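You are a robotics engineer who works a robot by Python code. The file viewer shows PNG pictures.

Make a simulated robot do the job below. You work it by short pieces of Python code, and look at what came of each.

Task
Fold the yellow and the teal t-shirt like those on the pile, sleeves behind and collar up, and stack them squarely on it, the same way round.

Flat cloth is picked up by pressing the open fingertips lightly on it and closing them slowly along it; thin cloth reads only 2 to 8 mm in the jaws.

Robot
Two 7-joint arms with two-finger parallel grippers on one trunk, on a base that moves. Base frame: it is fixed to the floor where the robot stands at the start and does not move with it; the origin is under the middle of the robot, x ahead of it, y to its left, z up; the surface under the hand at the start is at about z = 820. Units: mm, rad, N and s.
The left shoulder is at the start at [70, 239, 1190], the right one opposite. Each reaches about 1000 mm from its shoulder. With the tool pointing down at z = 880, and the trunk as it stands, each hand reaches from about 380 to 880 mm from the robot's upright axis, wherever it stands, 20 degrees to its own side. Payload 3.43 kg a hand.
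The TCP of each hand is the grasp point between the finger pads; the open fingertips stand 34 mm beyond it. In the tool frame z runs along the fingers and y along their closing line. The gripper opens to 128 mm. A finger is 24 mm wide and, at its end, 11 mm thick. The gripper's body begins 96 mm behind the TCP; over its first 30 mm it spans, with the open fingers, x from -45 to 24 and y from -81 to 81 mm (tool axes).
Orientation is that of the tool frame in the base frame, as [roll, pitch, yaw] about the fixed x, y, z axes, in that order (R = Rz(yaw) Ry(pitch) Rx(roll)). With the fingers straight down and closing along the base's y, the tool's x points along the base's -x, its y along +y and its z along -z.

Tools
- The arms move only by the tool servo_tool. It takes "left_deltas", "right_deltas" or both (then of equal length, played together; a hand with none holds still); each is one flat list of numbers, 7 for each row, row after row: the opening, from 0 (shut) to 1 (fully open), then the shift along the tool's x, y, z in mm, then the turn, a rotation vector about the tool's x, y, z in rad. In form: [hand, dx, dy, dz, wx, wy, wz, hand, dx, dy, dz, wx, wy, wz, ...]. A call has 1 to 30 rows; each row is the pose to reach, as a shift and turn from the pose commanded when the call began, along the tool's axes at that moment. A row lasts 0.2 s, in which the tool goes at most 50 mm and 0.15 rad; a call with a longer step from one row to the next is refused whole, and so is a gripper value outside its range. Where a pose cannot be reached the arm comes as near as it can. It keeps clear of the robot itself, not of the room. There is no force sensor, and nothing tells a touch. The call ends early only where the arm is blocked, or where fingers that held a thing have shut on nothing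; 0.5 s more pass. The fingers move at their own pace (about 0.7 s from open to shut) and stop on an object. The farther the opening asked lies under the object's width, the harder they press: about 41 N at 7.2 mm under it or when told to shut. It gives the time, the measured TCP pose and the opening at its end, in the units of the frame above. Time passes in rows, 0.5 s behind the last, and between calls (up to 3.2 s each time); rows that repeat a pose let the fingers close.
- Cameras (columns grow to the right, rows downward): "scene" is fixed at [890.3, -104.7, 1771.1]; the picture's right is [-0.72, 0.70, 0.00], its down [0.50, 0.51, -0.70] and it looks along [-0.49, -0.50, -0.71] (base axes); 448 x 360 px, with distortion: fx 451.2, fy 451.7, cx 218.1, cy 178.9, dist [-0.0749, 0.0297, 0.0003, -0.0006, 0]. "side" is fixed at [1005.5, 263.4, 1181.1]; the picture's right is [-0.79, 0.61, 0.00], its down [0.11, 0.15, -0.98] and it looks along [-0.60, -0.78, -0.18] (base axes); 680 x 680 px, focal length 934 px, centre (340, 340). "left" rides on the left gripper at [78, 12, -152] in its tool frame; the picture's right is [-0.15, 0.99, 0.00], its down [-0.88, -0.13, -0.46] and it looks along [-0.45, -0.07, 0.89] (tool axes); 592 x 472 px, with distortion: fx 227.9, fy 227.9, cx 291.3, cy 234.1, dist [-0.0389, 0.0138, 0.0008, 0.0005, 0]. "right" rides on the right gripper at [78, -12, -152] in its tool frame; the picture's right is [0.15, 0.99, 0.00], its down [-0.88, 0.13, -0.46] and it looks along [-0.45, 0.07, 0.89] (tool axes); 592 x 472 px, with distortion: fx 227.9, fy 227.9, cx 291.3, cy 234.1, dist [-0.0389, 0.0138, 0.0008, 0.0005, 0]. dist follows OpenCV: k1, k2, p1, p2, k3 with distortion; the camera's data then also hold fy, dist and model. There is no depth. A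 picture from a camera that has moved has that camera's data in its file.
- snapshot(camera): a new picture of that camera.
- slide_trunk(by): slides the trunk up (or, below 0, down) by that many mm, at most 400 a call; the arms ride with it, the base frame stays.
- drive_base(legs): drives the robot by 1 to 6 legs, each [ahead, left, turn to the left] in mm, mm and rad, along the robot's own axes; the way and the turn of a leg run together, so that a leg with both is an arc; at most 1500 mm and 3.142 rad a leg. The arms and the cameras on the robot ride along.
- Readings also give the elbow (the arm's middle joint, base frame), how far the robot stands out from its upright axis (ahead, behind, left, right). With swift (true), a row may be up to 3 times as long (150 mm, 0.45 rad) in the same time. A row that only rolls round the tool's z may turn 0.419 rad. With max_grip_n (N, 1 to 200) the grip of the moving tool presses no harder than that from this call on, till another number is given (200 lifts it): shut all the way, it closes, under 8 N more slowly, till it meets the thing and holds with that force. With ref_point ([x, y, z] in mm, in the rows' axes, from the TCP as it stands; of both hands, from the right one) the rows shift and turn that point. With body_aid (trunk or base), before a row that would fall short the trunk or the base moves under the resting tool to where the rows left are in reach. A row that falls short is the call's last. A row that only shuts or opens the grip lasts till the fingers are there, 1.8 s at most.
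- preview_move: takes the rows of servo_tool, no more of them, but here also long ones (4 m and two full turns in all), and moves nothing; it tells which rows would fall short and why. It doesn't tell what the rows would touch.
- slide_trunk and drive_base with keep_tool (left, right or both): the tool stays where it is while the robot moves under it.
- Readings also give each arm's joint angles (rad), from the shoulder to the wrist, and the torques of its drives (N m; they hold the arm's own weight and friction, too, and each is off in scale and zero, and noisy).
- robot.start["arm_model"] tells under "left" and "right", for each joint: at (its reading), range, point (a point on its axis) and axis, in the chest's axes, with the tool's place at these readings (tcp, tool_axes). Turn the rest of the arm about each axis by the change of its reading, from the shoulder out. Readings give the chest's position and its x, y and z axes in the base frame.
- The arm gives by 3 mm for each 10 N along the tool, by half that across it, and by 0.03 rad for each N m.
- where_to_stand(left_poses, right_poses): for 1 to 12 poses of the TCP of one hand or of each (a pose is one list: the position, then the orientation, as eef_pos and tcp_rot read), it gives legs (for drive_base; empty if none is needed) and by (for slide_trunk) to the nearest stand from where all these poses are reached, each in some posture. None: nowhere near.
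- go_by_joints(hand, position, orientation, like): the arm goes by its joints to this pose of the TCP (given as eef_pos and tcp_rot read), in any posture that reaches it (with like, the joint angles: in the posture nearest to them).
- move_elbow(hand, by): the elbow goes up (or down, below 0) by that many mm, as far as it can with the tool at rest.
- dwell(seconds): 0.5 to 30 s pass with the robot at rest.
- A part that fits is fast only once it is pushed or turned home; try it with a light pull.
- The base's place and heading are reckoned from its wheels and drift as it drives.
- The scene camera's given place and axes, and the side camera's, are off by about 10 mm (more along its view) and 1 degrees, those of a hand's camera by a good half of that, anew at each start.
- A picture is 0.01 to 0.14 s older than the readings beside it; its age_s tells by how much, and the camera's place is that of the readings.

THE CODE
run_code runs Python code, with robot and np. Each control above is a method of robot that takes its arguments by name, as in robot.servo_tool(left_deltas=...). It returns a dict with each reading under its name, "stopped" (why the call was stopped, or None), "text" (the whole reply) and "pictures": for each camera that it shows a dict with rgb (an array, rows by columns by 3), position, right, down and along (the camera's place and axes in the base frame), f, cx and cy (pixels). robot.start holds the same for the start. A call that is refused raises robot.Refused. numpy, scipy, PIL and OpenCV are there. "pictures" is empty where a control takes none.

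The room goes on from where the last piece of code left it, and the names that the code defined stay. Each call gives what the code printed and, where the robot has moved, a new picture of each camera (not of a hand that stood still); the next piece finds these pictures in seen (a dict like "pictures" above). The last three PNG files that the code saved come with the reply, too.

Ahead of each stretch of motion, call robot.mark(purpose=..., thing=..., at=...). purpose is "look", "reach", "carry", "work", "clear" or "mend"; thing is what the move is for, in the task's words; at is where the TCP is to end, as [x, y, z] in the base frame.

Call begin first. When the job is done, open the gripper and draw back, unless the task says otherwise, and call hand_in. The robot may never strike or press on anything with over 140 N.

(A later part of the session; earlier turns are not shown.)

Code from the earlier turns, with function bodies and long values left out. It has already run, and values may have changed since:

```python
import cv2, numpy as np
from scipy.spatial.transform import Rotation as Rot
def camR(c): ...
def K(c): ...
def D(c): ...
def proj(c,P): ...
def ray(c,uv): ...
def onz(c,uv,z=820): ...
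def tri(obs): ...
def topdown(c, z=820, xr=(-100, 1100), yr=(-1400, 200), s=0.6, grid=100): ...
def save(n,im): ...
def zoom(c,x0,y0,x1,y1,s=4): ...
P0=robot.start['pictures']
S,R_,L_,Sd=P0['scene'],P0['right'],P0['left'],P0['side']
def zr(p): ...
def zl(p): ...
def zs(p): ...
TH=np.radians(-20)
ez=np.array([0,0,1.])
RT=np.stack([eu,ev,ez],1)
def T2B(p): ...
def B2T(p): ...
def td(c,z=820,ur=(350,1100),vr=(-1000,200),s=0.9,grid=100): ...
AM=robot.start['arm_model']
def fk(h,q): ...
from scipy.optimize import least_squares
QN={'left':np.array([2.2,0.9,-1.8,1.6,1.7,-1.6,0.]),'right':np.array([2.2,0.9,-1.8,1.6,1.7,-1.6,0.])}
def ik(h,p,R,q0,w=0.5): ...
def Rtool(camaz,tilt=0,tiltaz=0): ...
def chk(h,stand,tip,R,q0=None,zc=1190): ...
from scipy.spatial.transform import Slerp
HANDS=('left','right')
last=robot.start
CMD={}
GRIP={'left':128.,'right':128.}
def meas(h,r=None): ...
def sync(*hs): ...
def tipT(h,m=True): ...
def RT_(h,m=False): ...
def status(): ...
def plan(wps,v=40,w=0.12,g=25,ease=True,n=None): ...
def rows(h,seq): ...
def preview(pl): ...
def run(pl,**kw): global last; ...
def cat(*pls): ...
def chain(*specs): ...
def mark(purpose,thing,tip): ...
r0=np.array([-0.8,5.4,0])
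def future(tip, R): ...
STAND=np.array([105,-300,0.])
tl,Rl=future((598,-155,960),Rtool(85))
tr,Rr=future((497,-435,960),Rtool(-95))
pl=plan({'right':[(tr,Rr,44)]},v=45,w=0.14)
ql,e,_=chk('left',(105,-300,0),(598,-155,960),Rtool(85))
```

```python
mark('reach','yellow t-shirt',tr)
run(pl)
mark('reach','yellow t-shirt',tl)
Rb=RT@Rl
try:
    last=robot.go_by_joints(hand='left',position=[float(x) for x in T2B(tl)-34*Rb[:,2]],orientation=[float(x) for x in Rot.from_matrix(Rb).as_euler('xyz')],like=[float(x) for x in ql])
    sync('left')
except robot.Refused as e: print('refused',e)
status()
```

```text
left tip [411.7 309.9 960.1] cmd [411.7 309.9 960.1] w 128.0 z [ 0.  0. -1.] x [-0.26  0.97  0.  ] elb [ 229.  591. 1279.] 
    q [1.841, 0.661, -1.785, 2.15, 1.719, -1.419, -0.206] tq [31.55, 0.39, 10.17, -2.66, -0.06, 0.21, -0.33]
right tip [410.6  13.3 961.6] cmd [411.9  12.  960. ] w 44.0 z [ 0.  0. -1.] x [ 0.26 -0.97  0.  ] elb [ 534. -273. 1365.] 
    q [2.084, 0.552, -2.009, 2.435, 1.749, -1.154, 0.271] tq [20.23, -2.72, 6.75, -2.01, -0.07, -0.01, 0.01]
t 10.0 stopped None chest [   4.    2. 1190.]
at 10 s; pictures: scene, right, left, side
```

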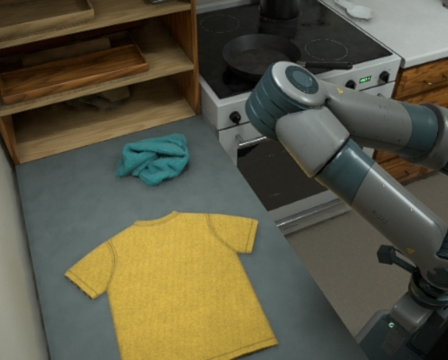

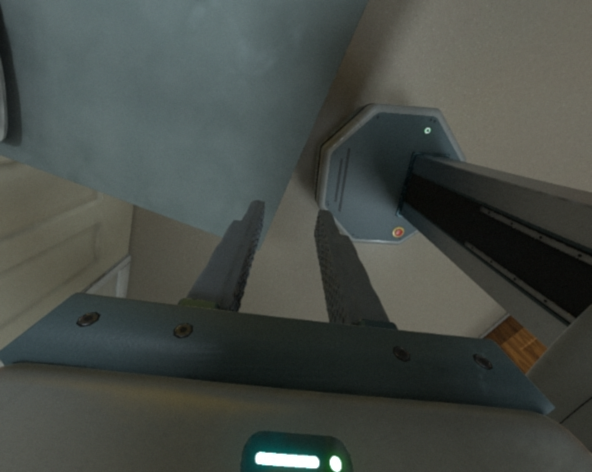

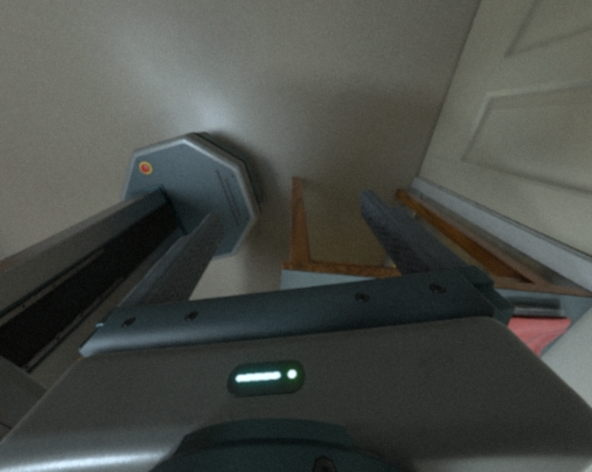

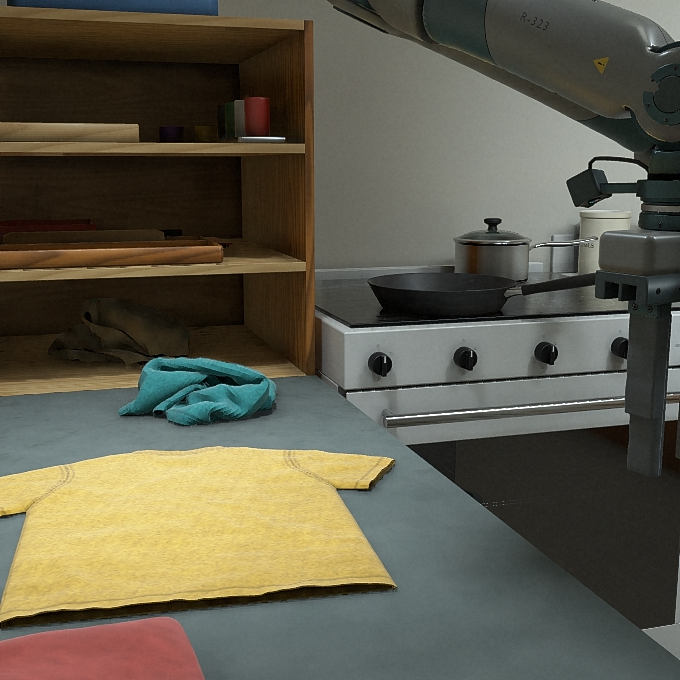

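```python
P1=dict(seen)
def drive_to(u,v,hd=0,**kw):
    global last
    x,y,th=last['robot x, y, heading'];tgt=T2B([u,v,0])[:2];dth=TH+np.radians(hd)-th
    d=Rot.from_euler('z',-th-dth/2).as_matrix()[:2,:2]@(tgt-[x,y])
    if abs(dth)>1e-3: d=d*(dth/2)/np.sin(dth/2)
    last=robot.drive_base(legs=[[float(d[0]),float(d[1]),float(dth)]],**kw);sync()
    x,y,th=last['robot x, y, heading'];print('base',B2T([x,y,0]).round(1),np.degrees(th-TH),last['stopped'])
mark('reach','yellow t-shirt',(497,-435,960))
drive_to(105,-300);status()
```

```text
base [ 105.7 -307.4    0. ] 0.462139186038926 None
left tip [ 598.5 -155.6  960.2] cmd [ 598.5 -155.6  960.2] w 128.0 z [ 0.  0. -1.] x [0.09 1.   0.  ] elb [ 521.  171. 1279.] 
    q [1.841, 0.66, -1.785, 2.15, 1.719, -1.417, -0.204] tq [30.73, -1.1, 9.22, -1.9, -0.1, 0.24, -0.32]
right tip [ 498.1 -433.9  961.1] cmd [ 498.1 -433.9  961.1] w 44.0 z [ 0. -0. -1.] x [-0.09 -1.    0.  ] elb [ 518. -744. 1365.] 
    q [2.084, 0.55, -2.009, 2.435, 1.749, -1.154, 0.271] tq [18.91, -3.18, 6.65, -2.12, -0.09, 0.08, -0.08]
t 12.6 stopped None chest [ 111. -308. 1190.]
at 13 s; pictures: scene, right, left, side
```

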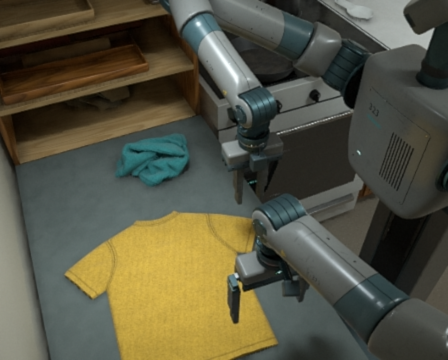

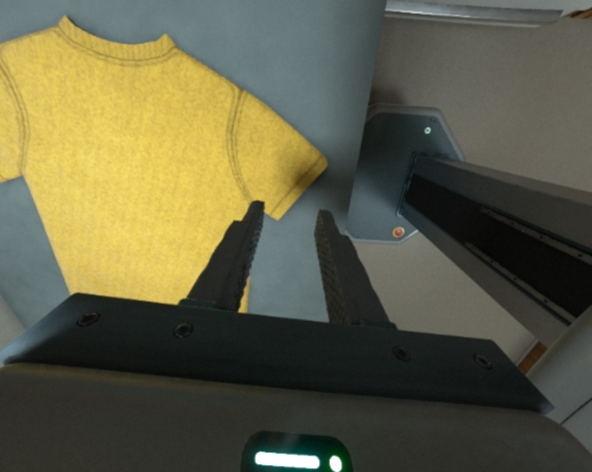

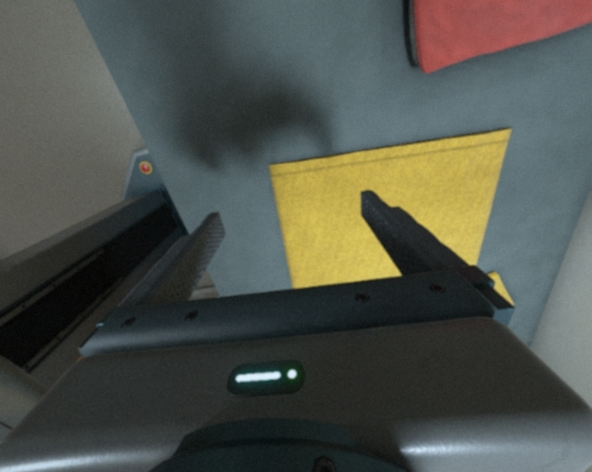

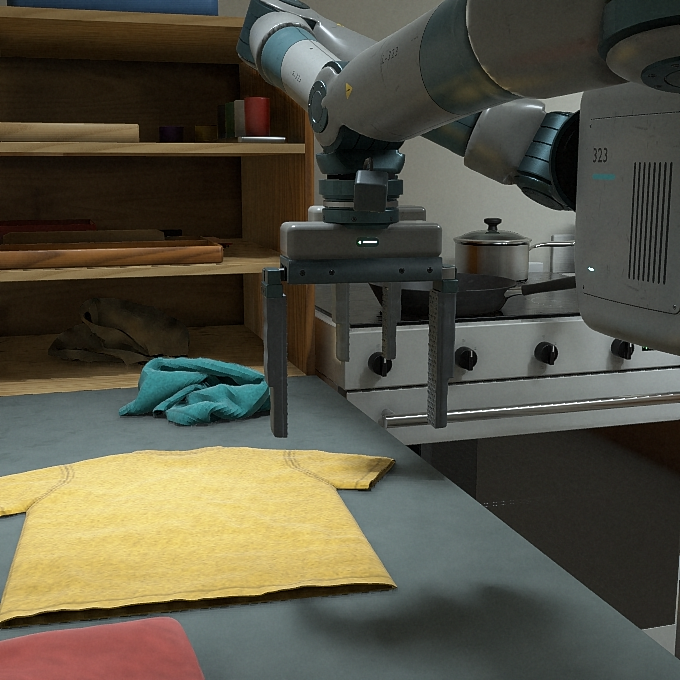

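```python
P2=dict(seen);S2=last
def fingerpts(h,r=None):
    r=r or last;p,R=meas(h,r);w=r[h+'_gripper_width']
    return np.array([p+R@np.array([sx*12,sy*(w/2+o),34]) for sy in(-1,1) for sx,o in((-1,0),(1,0),(1,11),(-1,11))])
def overlay(c,box,s,pts,col=(255,0,0)):
    im=zoom(c,*box,s).copy()
    for uv in proj(c,pts):
        q=((uv-box[:2]+.5)*s-.5)
        if abs(q).max()<1e4: cv2.circle(im,(int(round(q[0])),int(round(q[1]))),2,col,-1)
    return im
fp=np.vstack([fingerpts('left'),fingerpts('right')])
save('a',np.vstack([overlay(P2['side'],(240,320,480,460),5,fp),overlay(P2['scene'],(200,180,440,335),5,fp)]))
save('b',np.vstack([overlay(P2['left'],(180,150,420,260),5,fp),overlay(P2['right'],(180,150,420,260),5,fp)]))
save('c',np.vstack([td(P2['left'],820,(400,1060),(-700,200),0.9),td(P2['right'],820,(400,1060),(-700,200),0.9)]))
```

```text
at 13 s; pictures: a.png, b.png, c.png
```

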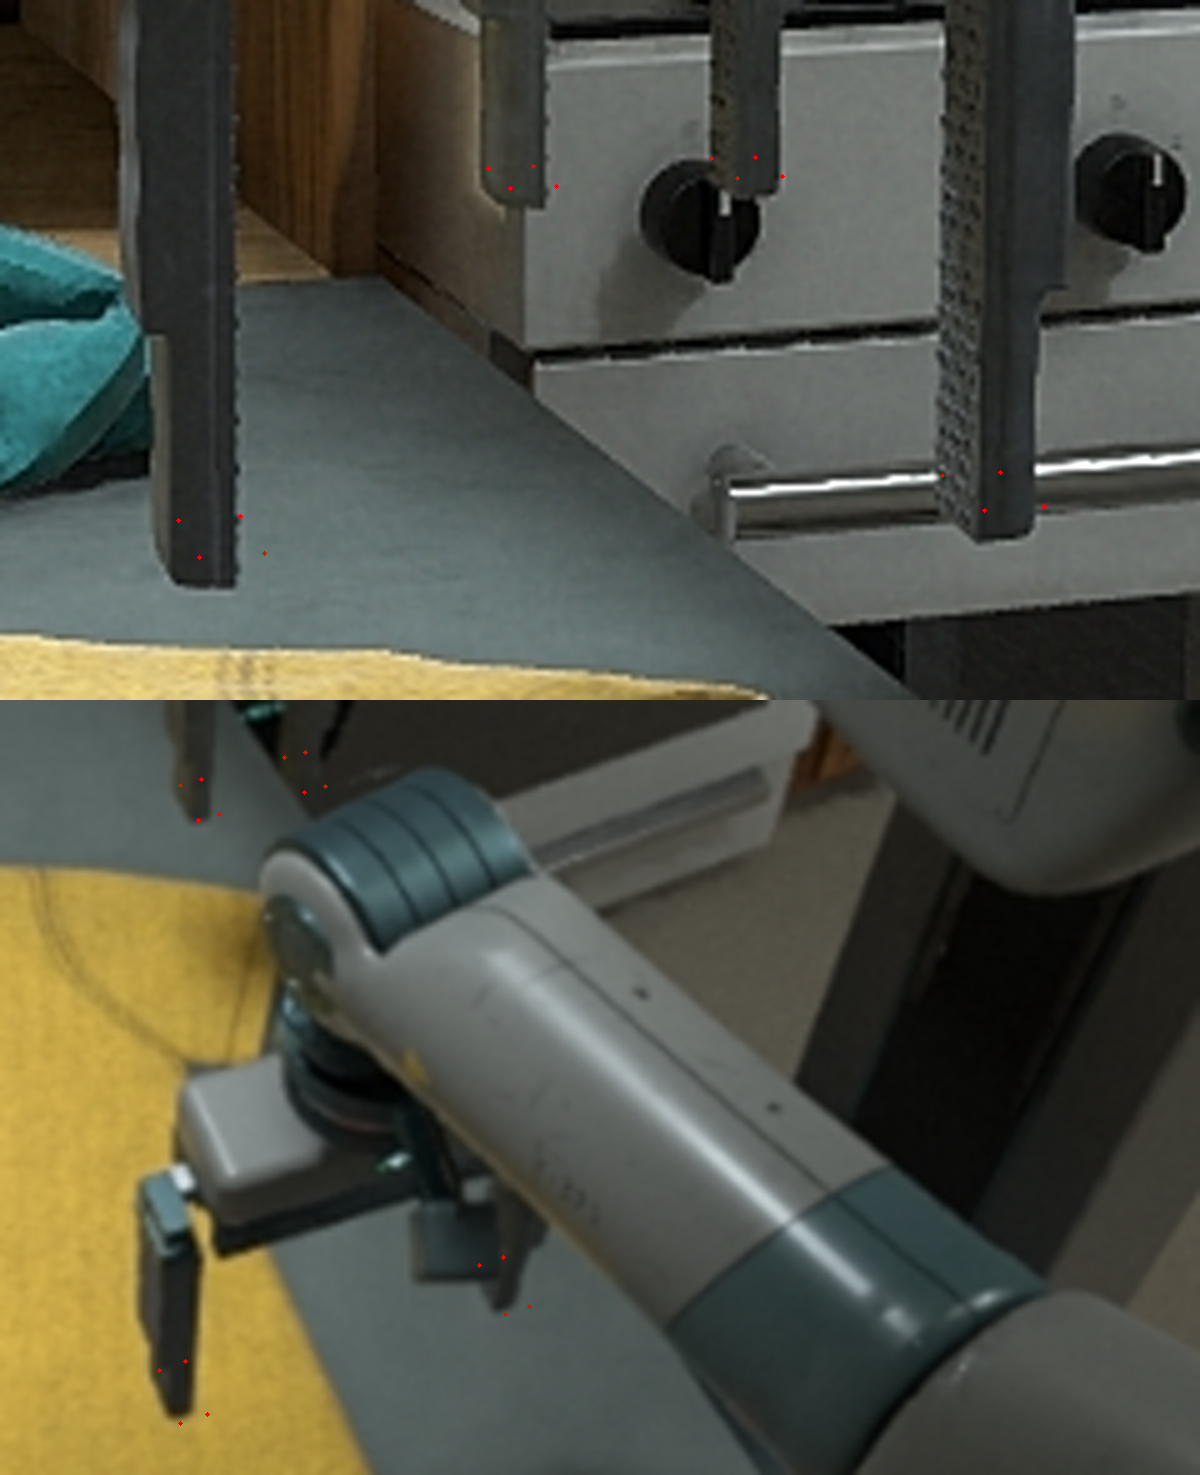

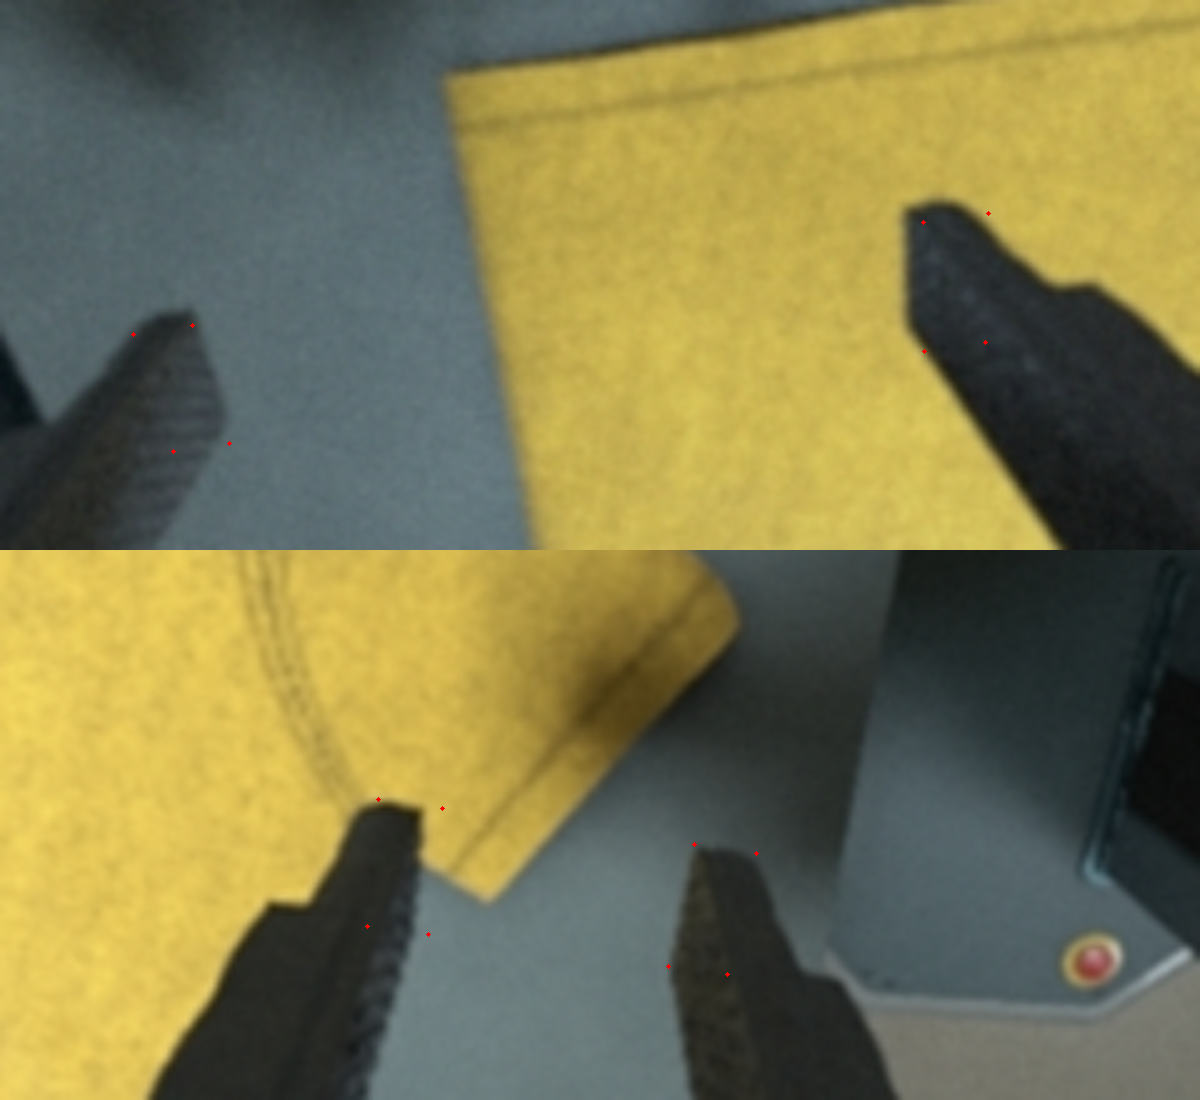

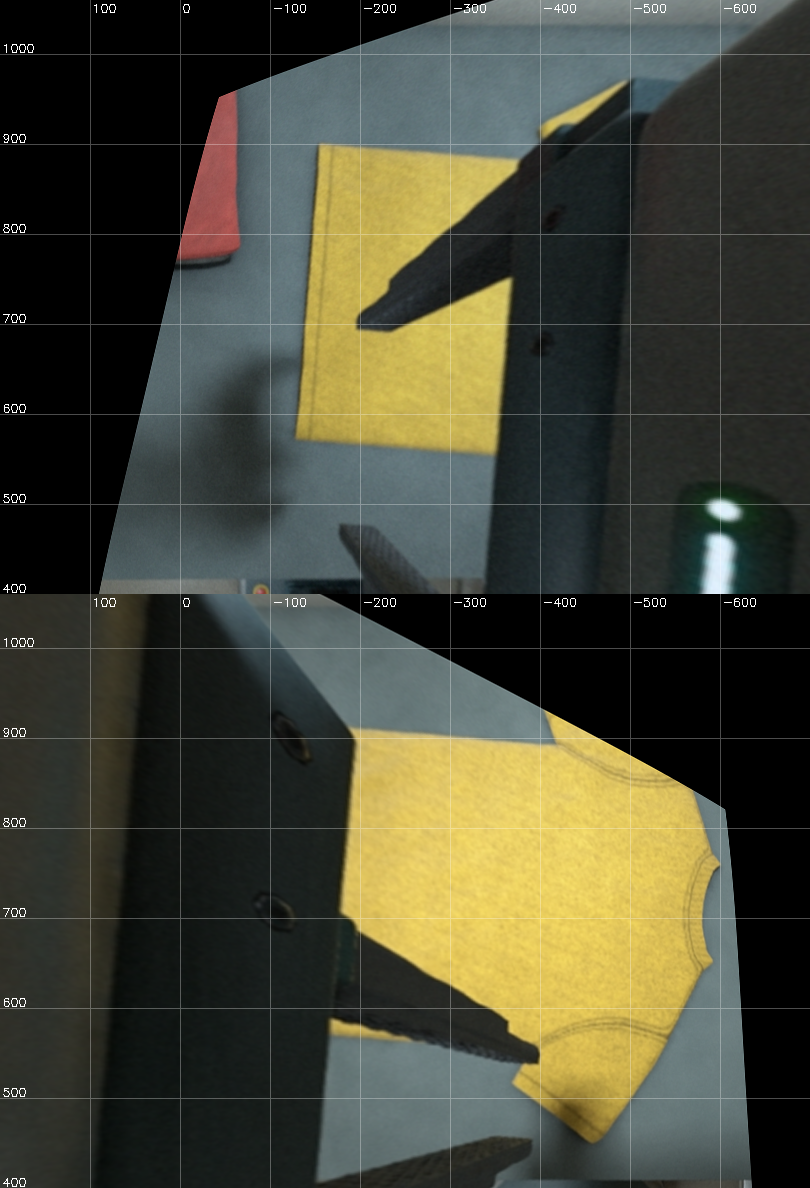

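```python
def unz(p,x0,y0,s): return (x0+(p[0]+.5)/s-.5,y0+(p[1]+.5)/s-.5)
CAL={k:np.zeros(6) for k in('scene','side','left','right')}
def fix(name,c,cal=None):
    x=(cal or CAL)[name];Rc=camR(c);c2=dict(c)
    c2['position']=c['position']+Rc.T@x[:3];R2=Rot.from_rotvec(x[3:]).as_matrix()@Rc
    c2['right'],c2['down'],c2['along']=R2;return c2
h5=lambda p:unz(p,180,150,5)
feat={
 'hn':[('right',P0,zr((845,543))),('left',P0,(122,84)),('side',P0,zs((993,642))),('scene',P0,(278,343)),('left',P2,h5((443,76)))],
 'hf':[('right',P0,zr((592,848))),('left',P0,(127,239)),('side',P0,zs((-5,742))),('left',P2,(511.5,128))],
 'st':[('right',P0,zr((476,68))),('side',P0,zs((990,325))),('scene',P0,(258,220)),('right',P2,h5((739,76)))],
 'sb':[('right',P0,zr((566,275))),('side',P0,zs((922,397))),('scene',P0,(252,252)),('right',P2,h5((488,353)))],
 'c1':[('right',P0,zr((153,303))),('right',P2,(166.5,33.5)),('scene',P0,(175,211))],
 'c2':[('right',P0,zr((109,455))),('right',P2,(64,15)),('scene',P0,(136,221))],
 'uf':[('right',P2,(23,176)),('scene',P0,(107,290)),('side',P0,zs((65,456)))],
 'un':[('right',P0,zr((520,314))),('scene',P0,(238,252.5)),('side',P0,zs((842,397)))],
 'pc':[('right',P0,zr((766,800))),('left',P0,zl((147,183))),('side',P0,zs((435,720))),('left',P2,(425,72))]}
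def fcorner(h,r,sx,sy):
    p,R=meas(h,r);return p+R@np.array([sx*10.5,sy*(r[h+'_gripper_width']/2+1),34])
s5=lambda p:unz(p,240,320,5);c5=lambda p:unz(p,200,180,5)
known=[('side',P2,s5((235,587)),fcorner('left',S2,1,1)),('side',P2,s5((978,540)),fcorner('left',S2,1,-1)),
 ('side',P2,s5((546,207)),fcorner('right',S2,-1,-1)),('side',P2,s5((735,196)),fcorner('right',S2,-1,1)),
 ('scene',P2,c5((194,713)),fcorner('left',S2,1,1)),('scene',P2,c5((210,120)),fcorner('right',S2,-1,-1)),
 ('left',P2,h5((193,311)),fcorner('left',S2,1,-1)),('left',P2,h5((227,418)),fcorner('left',S2,-1,-1)),('left',P2,h5((906,209)),fcorner('left',S2,1,1)),('left',P2,h5((908,325)),fcorner('left',S2,-1,1)),
 ('right',P2,h5((421,259)),fcorner('right',S2,1,-1)),('right',P2,h5((695,298)),fcorner('right',S2,1,1)),('right',P2,h5((670,415)),fcorner('right',S2,-1,1))]
for n,P,uv,X in known: print(n,np.round(uv,1),proj(P[n],X).round(1))
names=list(CAL);fn=list(feat)
X0=np.array([tri([(P[n],uv) for n,P,uv in feat[k]])[0] for k in fn])
def res(x):
    cal={n:x[6*i:6*i+6] for i,n in enumerate(names)};od=x[24:27];zt=x[27];X=x[28:].reshape(-1,3);r=[]
    Ro=Rot.from_euler('z',od[2]).as_matrix()
    for k,Xk in zip(fn,X):
        for n,P,uv in feat[k]:
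            Y=Xk if (P is not P0 or n in('scene','side')) else Ro@Xk+[od[0],od[1],0]
            r+=list((proj(fix(n,P[n],cal),Y)-uv)/(1.5 if n=='side' else 0.8)/(2 if k=='pc' else 1))
        if k!='pc': r.append((Xk[2]-zt)/1.5)
    for n,P,uv,Xk in known: r+=list((proj(fix(n,P[n],cal),Xk)-uv)/(1.5 if n=='side' else 0.8))
    for n in names: f=1 if n in('scene','side') else .55;r+=list(cal[n][:3]/(7*f))+list(cal[n][3:]/(.012*f))
    r+=[od[0]/4,od[1]/4,od[2]/.005,(zt-822)/5]
    return np.array(r)
sol=least_squares(res,np.r_[np.zeros(27),820,X0.ravel()],x_scale='jac',loss='soft_l1')
x=sol.x;CAL={n:x[6*i:6*i+6] for i,n in enumerate(names)}
print('rms',np.sqrt((sol.fun**2).mean()),'odo',x[24:26],x[26]*57.3,'z',x[27])
for n in names: print(n,CAL[n][:3],CAL[n][3:]*57.3)
FT={k:B2T(X) for k,X in zip(fn,x[28:].reshape(-1,3))}
for k in fn: print(k,FT[k].round(1))
def cam(n,P=None): return fix(n,(P or seen)[n])
```

```text
side [286.6 437. ] [290.8 429.8]
side [435.2 427.6] [436.9 421. ]
side [348.8 361. ] [349.6 356.6]
side [386.6 358.8] [387.6 354.9]
scene [238.4 322.2] [240.2 321.9]
scene [241.6 203.6] [242.8 202.1]
left [218.2 211.8] [217.4 216.3]
left [225.  233.2] [224. 237.]
left [360.8 191.4] [365.4 195.5]
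left [361.2 214.6] [365.4 218. ]
right [263.8 201.4] [266.6 202.8]
right [318.6 209.2] [319.3 210.2]
right [313.6 232.6] [314.6 231.6]
rms 0.524552710384456 odo [2.08 0.22] 0.008095863155944929 z 823.2935179258989
scene [  4.86  -1.82 -10.61] [-0.09  0.14 -0.08]
side [ 3.93 -4.81  9.61] [-0.01  0.09 -0.13]
left [ 3.28  4.26 -6.64] [-0.05  0.44 -0.01]
right [2.31 0.71 6.56] [-0.23  0.22  0.15]
hn [ 572.6 -129.3  822.9]
hf [ 902.5 -157.2  824. ]
st [ 449.9 -457.2  824.2]
sb [ 515.  -371.1  823.9]
c1 [ 646.3 -587.7  823.1]
c2 [ 754.4 -596.2  822.7]
uf [ 883.8 -416.   822.9]
un [ 547.5 -386.6  822.9]
pc [772.7 -68.2 853.8]
at 13 s; pictures: none, as the robot has not moved
```

```python
class Fr:
    def __init__(s,o,taz): s.o=np.array([o[0],o[1],0.]);a=np.radians(taz);s.az=taz;s.t=np.array([np.cos(a),np.sin(a),0]);s.s=np.array([np.sin(a),-np.cos(a),0])
    def __call__(s,ss,t,z): return s.o+ss*s.s+t*s.t+[0,0,z]
    def inv(s,p): d=np.array([p[0],p[1],0.])-s.o;return np.array([d@s.s,d@s.t])
Y=Fr((737.5,-143.3),-4.83)
RL=Rtool(90+Y.az);RR=Rtool(-90+Y.az)
mark('reach','yellow t-shirt',Y(28,-145,823))
pl=chain(({'left':[(Y(28,-145,840),RL,44)],'right':[(Y(305,-217,840),RR,44)]},dict(v=35,g=25)),
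         ({'left':[(Y(28,-145,825),RL,44)],'right':[(Y(305,-217,825),RR,44)]},dict(n=2)))
preview(pl);run(pl);status()
def views(box=(200,380,560,680),s=3):
    save('a',zoom(seen['side'],*box,s))
    save('b',np.vstack([zoom(seen['left'],170,110,420,300,3),zoom(seen['right'],170,110,420,300,3)]))
views()
```

```text
7 rows; every row is in reach
left tip [ 590.6 -157.7  824.7] cmd [ 590.7 -159.   825. ] w 44.0 z [ 0. -0. -1.] x [ 0.09  1.   -0.  ] elb [ 538.  162. 1197.] 
    q [1.618, 0.63, -1.916, 2.147, 1.419, -1.283, -0.129] tq [32.1, 1.21, 9.82, -0.84, -0.21, 0.14, -0.32]
right tip [ 495.9 -429.2  824.6] cmd [ 495.6 -428.9  825. ] w 44.0 z [ 0. -0. -1.] x [-0.08 -1.    0.  ] elb [ 567. -715. 1260.] 
    q [1.796, 0.471, -2.178, 2.405, 1.316, -1.089, 0.454] tq [21.6, -0.91, 6.58, 1.13, 0.03, -0.1, 0.04]
t 15.3 stopped None chest [ 111. -307. 1190.]
at 15 s; pictures: scene, right, left, side, a.png, b.png
```

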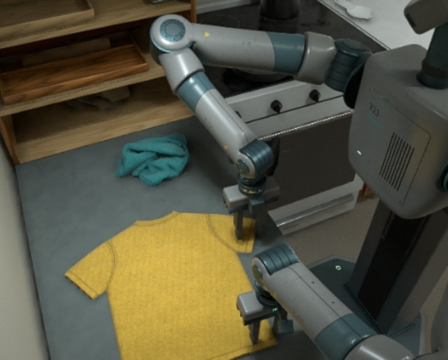

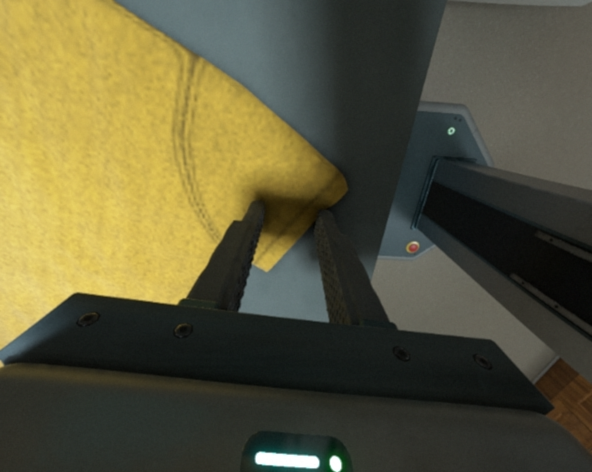

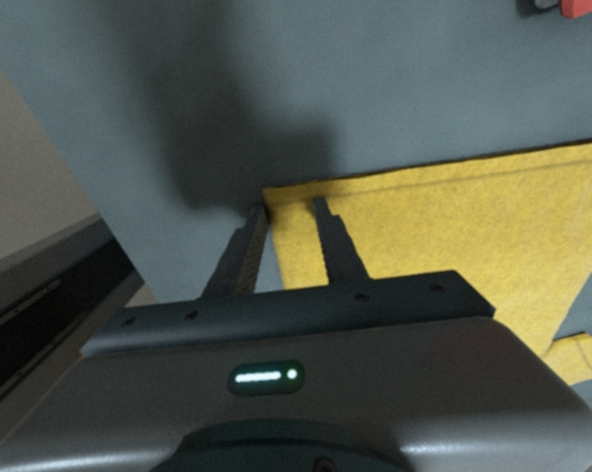

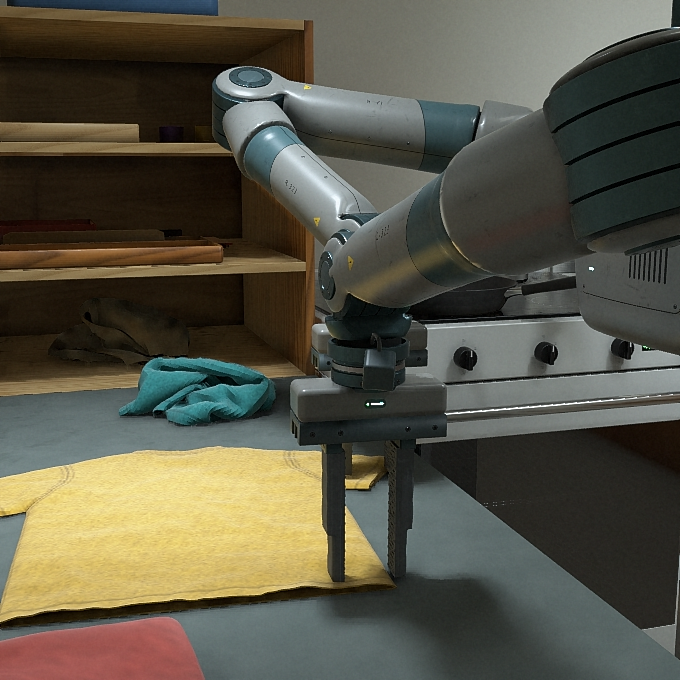

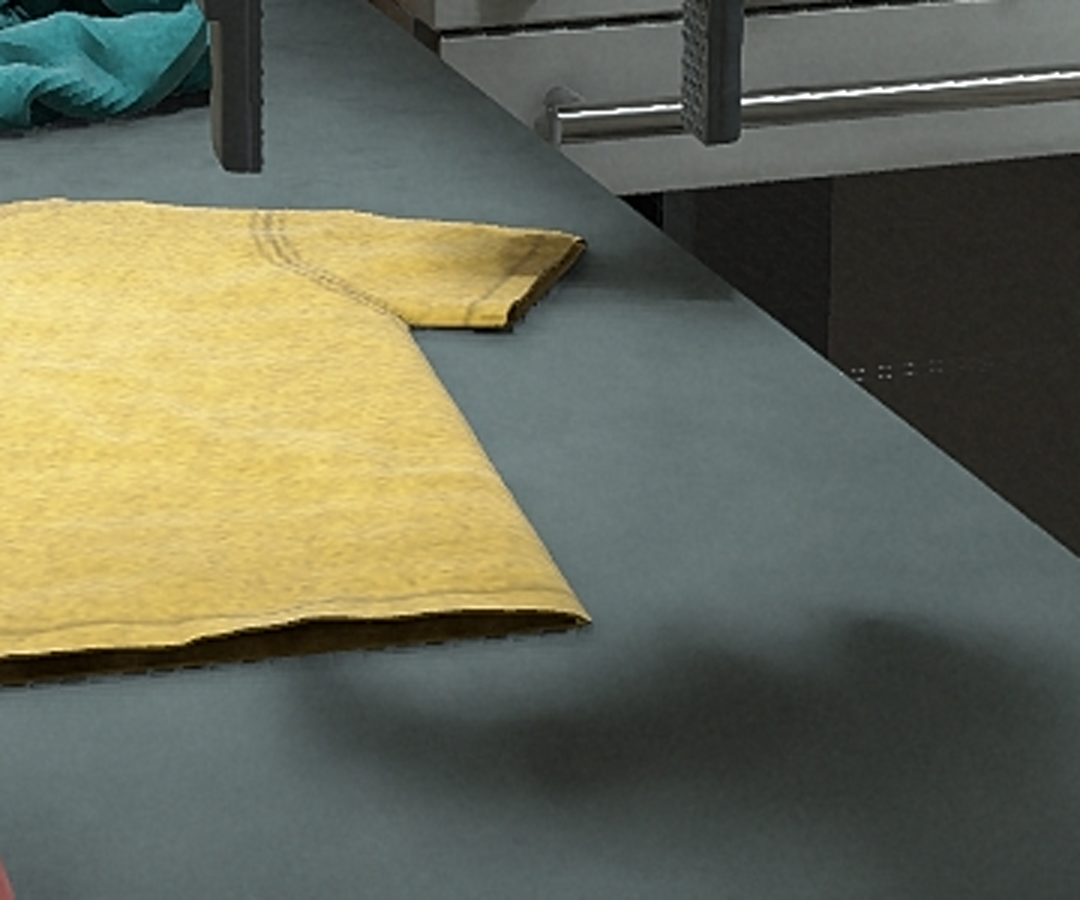

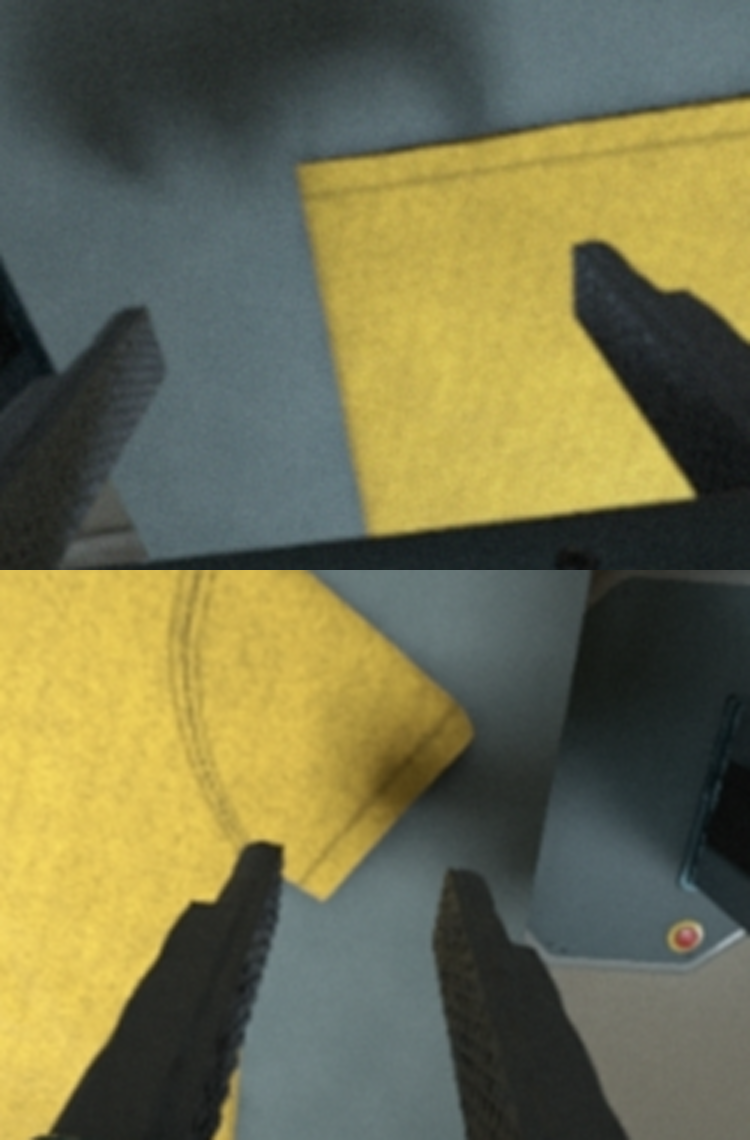

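```python
PIC={}
def snap(*ns):
    for n in ns or('scene','side','left','right'):
        r=robot.snapshot(camera=n);PIC[n]=r['pictures'][n]
    return dict(PIC)
def cam(n,P=None): return fix(n,(P or PIC)[n])
def views(box=(200,380,560,680),s=3):
    snap();save('a',zoom(PIC['side'],*box,s))
    save('b',np.vstack([zoom(PIC['left'],170,110,420,300,3),zoom(PIC['right'],170,110,420,300,3)]))
run(plan({'left':[(Y(28,-145,818),RL,44)],'right':[(Y(305,-217,818),RR,44)]},n=2));status();views()
```

```text
left tip [ 590.5 -157.8  821.8] cmd [ 590.7 -159.   818. ] w 43.8 z [ 0.01  0.   -1.  ] x [0.08 1.   0.  ] elb [ 538.  161. 1194.] 
    q [1.611, 0.627, -1.92, 2.143, 1.405, -1.281, -0.122] tq [25.39, 0.35, 7.68, -1.06, -0.13, 1.11, -0.49]
right tip [ 495.6 -429.2  822.3] cmd [ 495.6 -428.9  818. ] w 44.0 z [ 0. -0. -1.] x [-0.08 -1.    0.  ] elb [ 568. -715. 1258.] 
    q [1.787, 0.471, -2.182, 2.4, 1.309, -1.091, 0.456] tq [17.05, -2.27, 3.87, 0.84, 0.35, 0.47, -0.14]
t 16.1 stopped None chest [ 110. -307. 1191.]
at 16 s; pictures: scene, side, a.png, b.png
```

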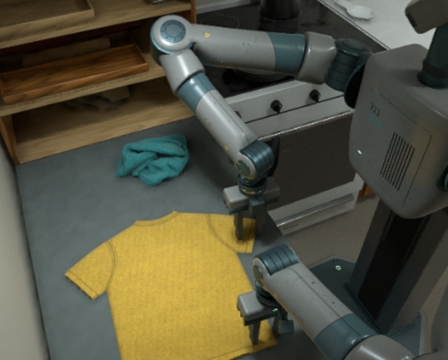

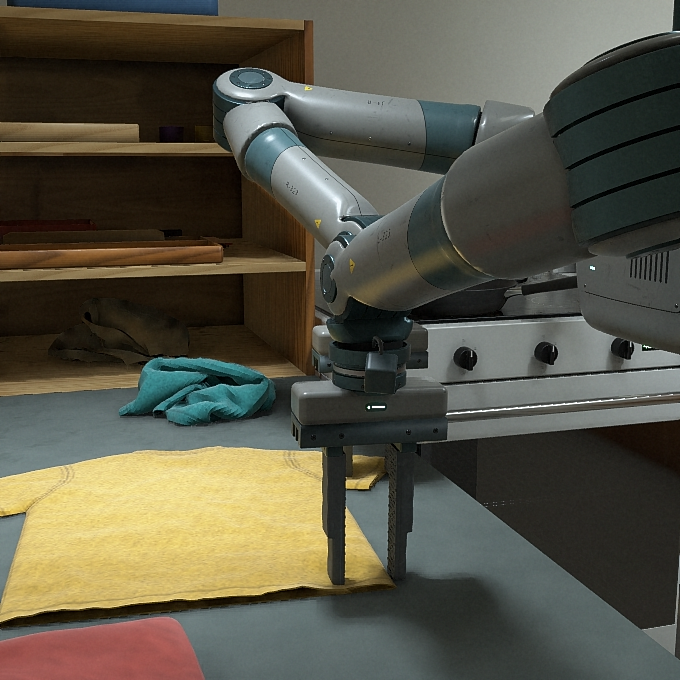

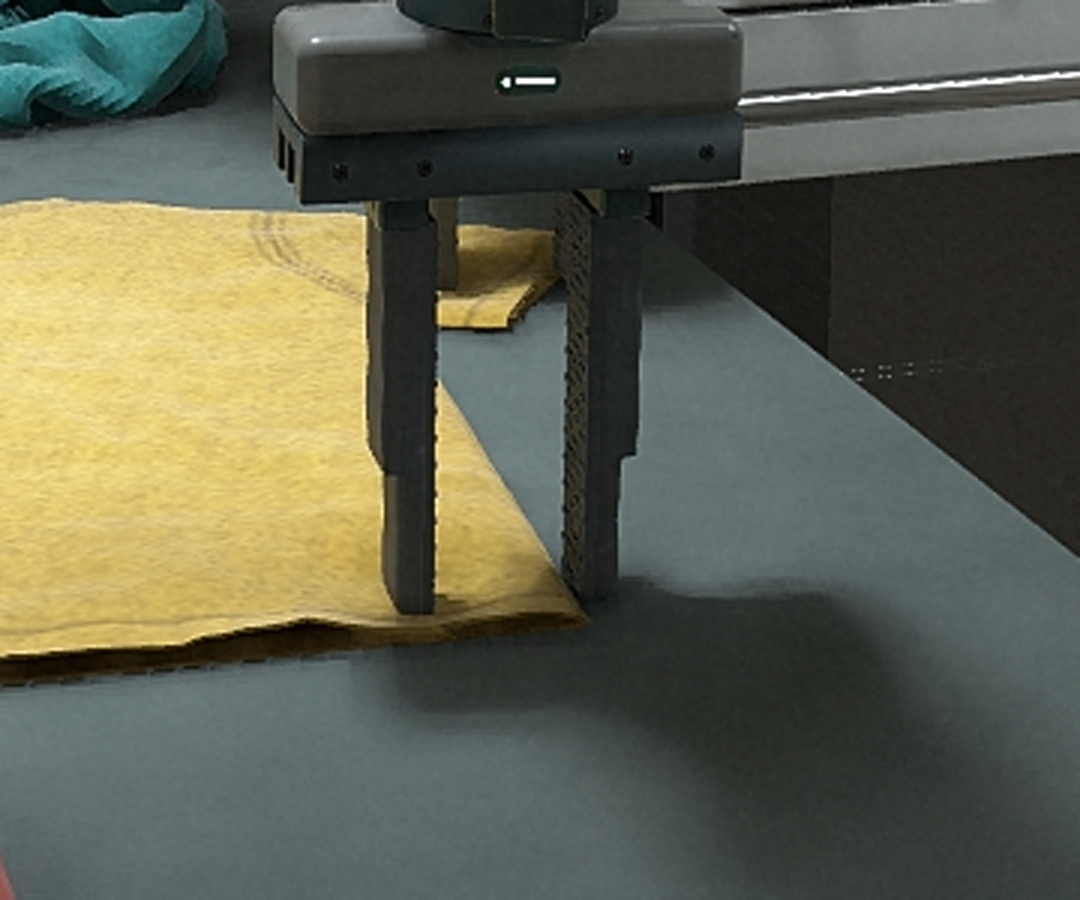

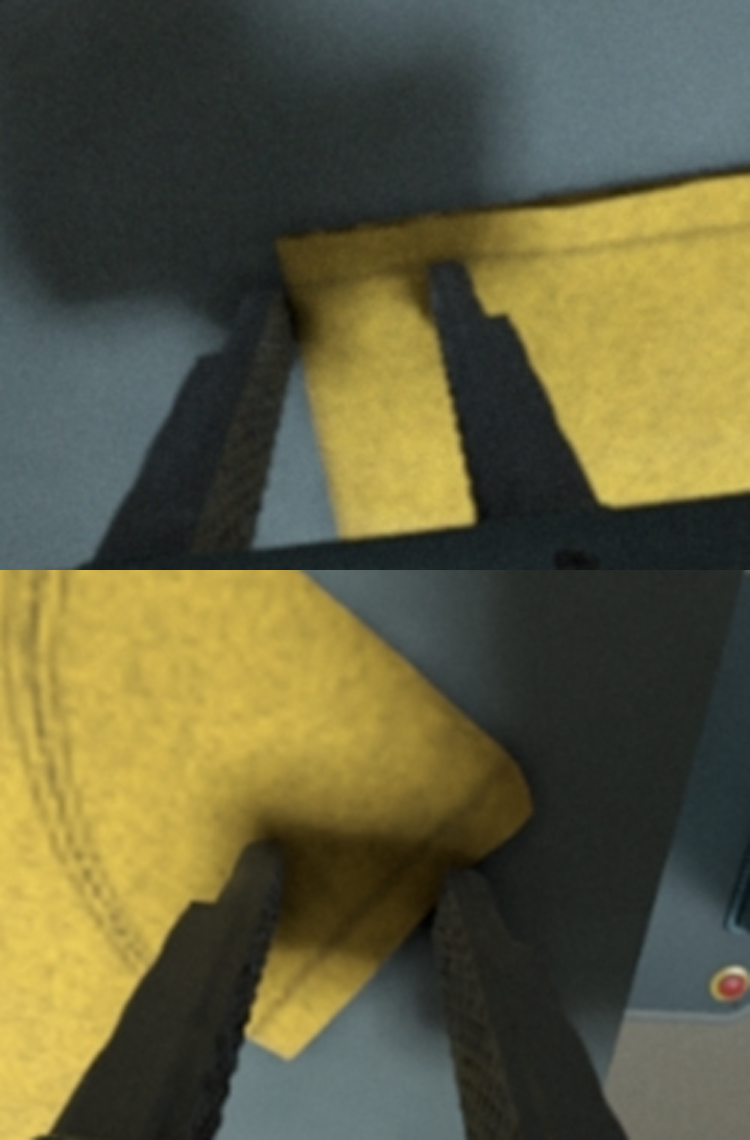

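```python
def closing(hs,tips=None,n=8):
    wp={h:[(None if tips is None else tips[h],None,0)] for h in hs}
    return chain((wp,dict(n=n,ease=False)),({h:[(None,None,0)] for h in hs},dict(n=1)))
run(closing(HANDS,{'left':Y(28,-145,820),'right':Y(305,-217,820)}));status();views()
```

```text
left tip [ 591.8 -158.7  822.3] cmd [ 590.7 -159.   820. ] w 3.0 z [ 0.   -0.01 -1.  ] x [ 0.08  1.   -0.  ] elb [ 538.  162. 1194.] 
    q [1.611, 0.63, -1.915, 2.14, 1.415, -1.279, -0.131] tq [26.84, 1.54, 9.05, -0.73, 1.23, 0.11, -0.27]
right tip [ 495.8 -429.1  822.4] cmd [ 495.6 -428.9  820. ] w 2.5 z [ 0.01  0.   -1.  ] x [-0.09 -1.   -0.  ] elb [ 568. -715. 1257.] 
    q [1.787, 0.473, -2.18, 2.407, 1.3, -1.093, 0.466] tq [17.6, -1.86, 4.34, 0.8, 0.29, 0.0, -0.05]
t 19.3 stopped None chest [ 111. -307. 1190.]
at 19 s; pictures: scene, right, left, side, a.png, b.png
```

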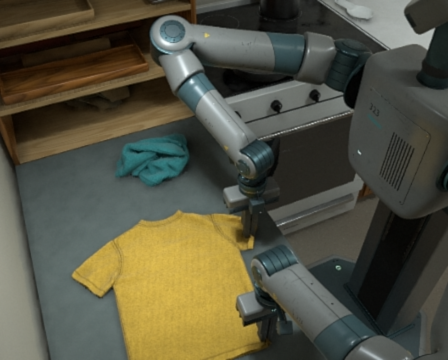

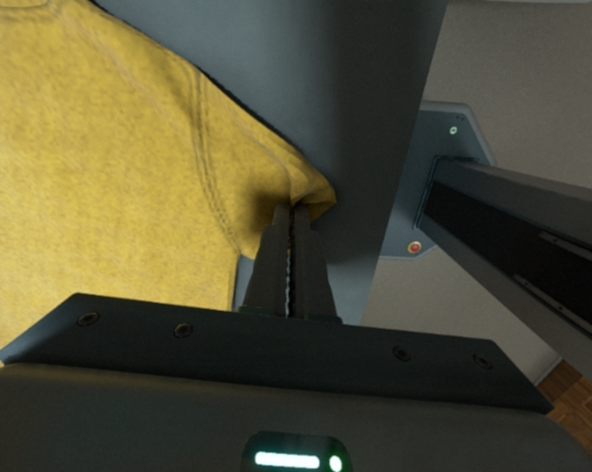

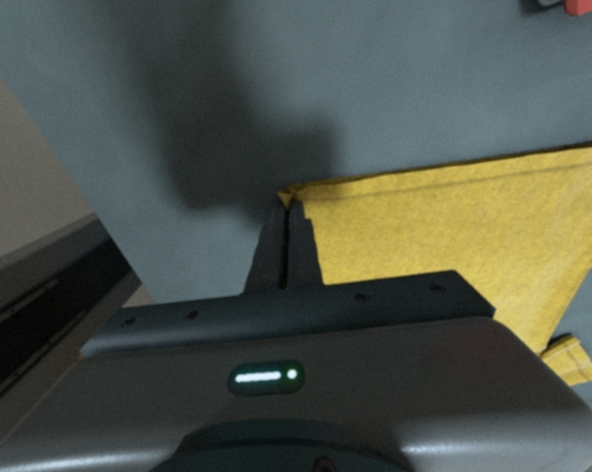

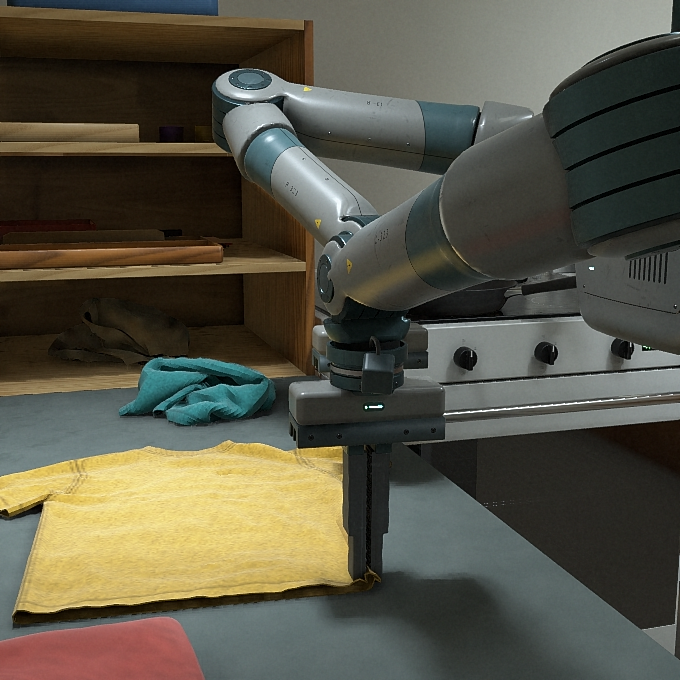

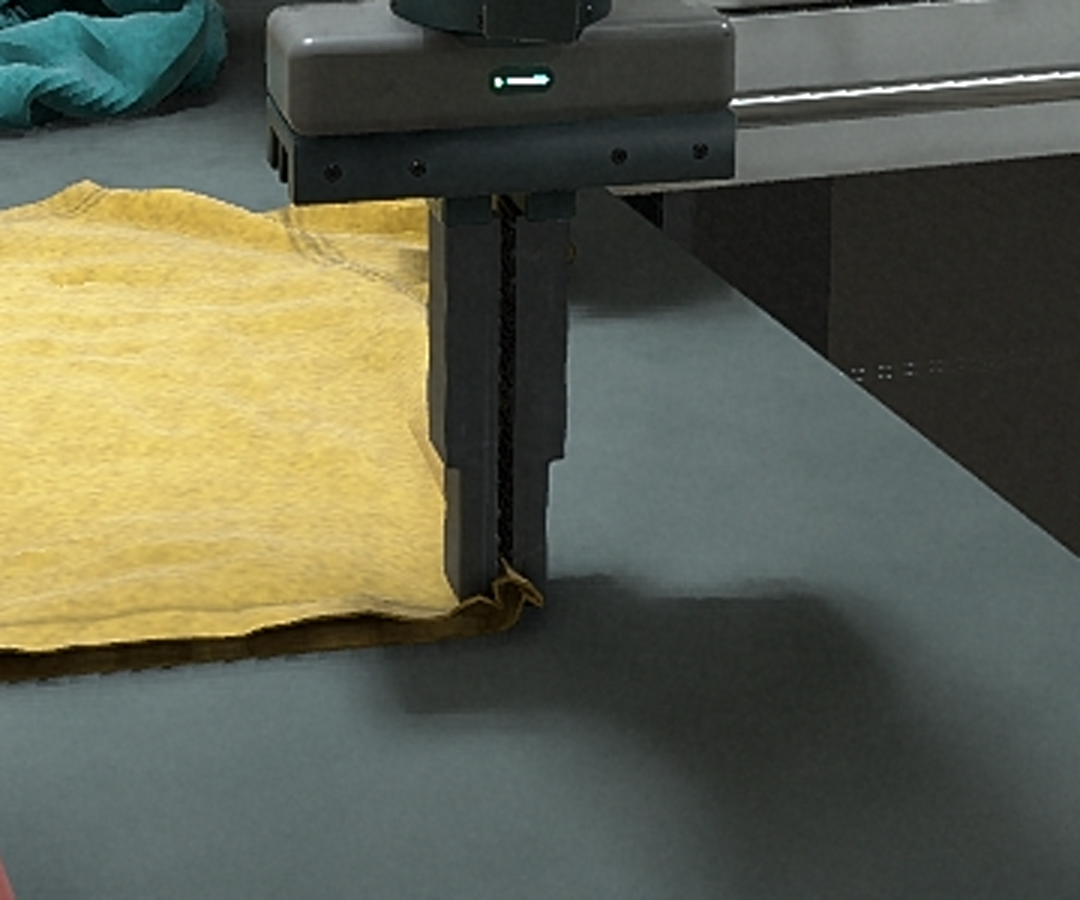

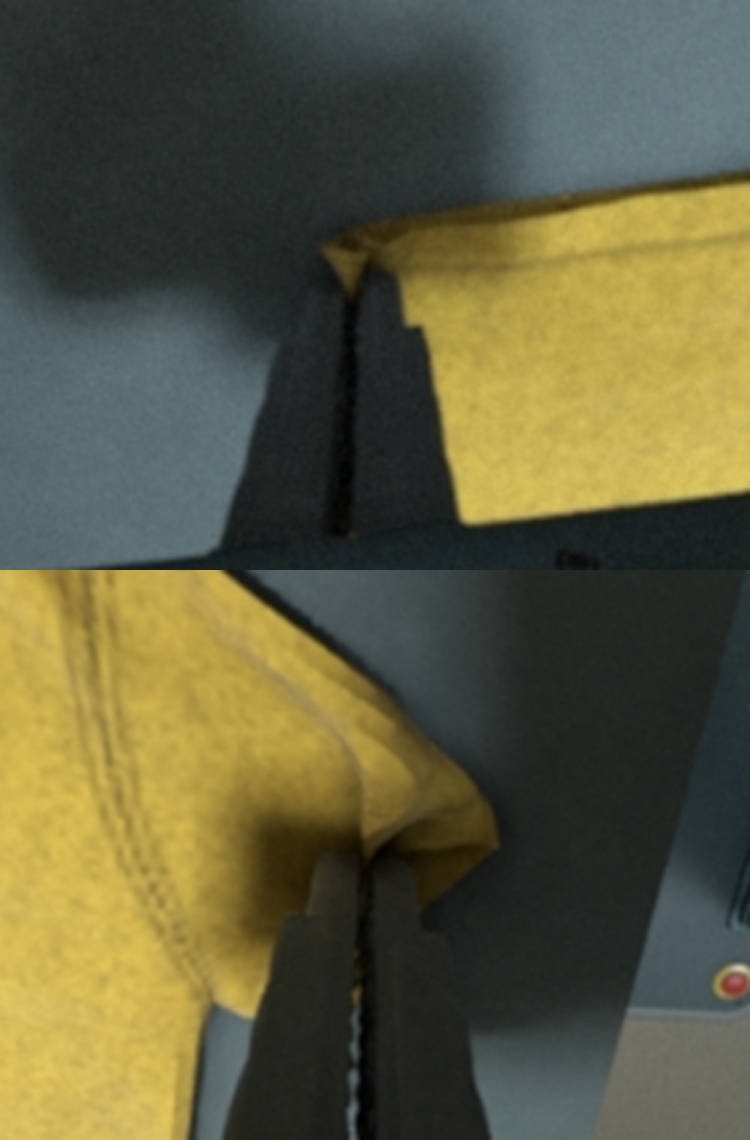

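```python
def tdF(c,F,z=824,sr=(-60,520),tr=(-320,300),s=1.6,grid=50):
    # picture: up=+t, right=+s
    c2=dict(c);M=np.stack([F.t,-F.s,ez],1)
    c2['position']=(B2T(c['position'])-F.o)@M
    for k in('right','down','along'):c2[k]=B2T(c[k])@M
    return topdown(c2,z,tr,(-sr[1],-sr[0]),s,grid)
save('a',tdF(cam('scene'),Y));save('b',tdF(cam('side'),Y))
```

```text
at 19 s; pictures: a.png, b.png
```

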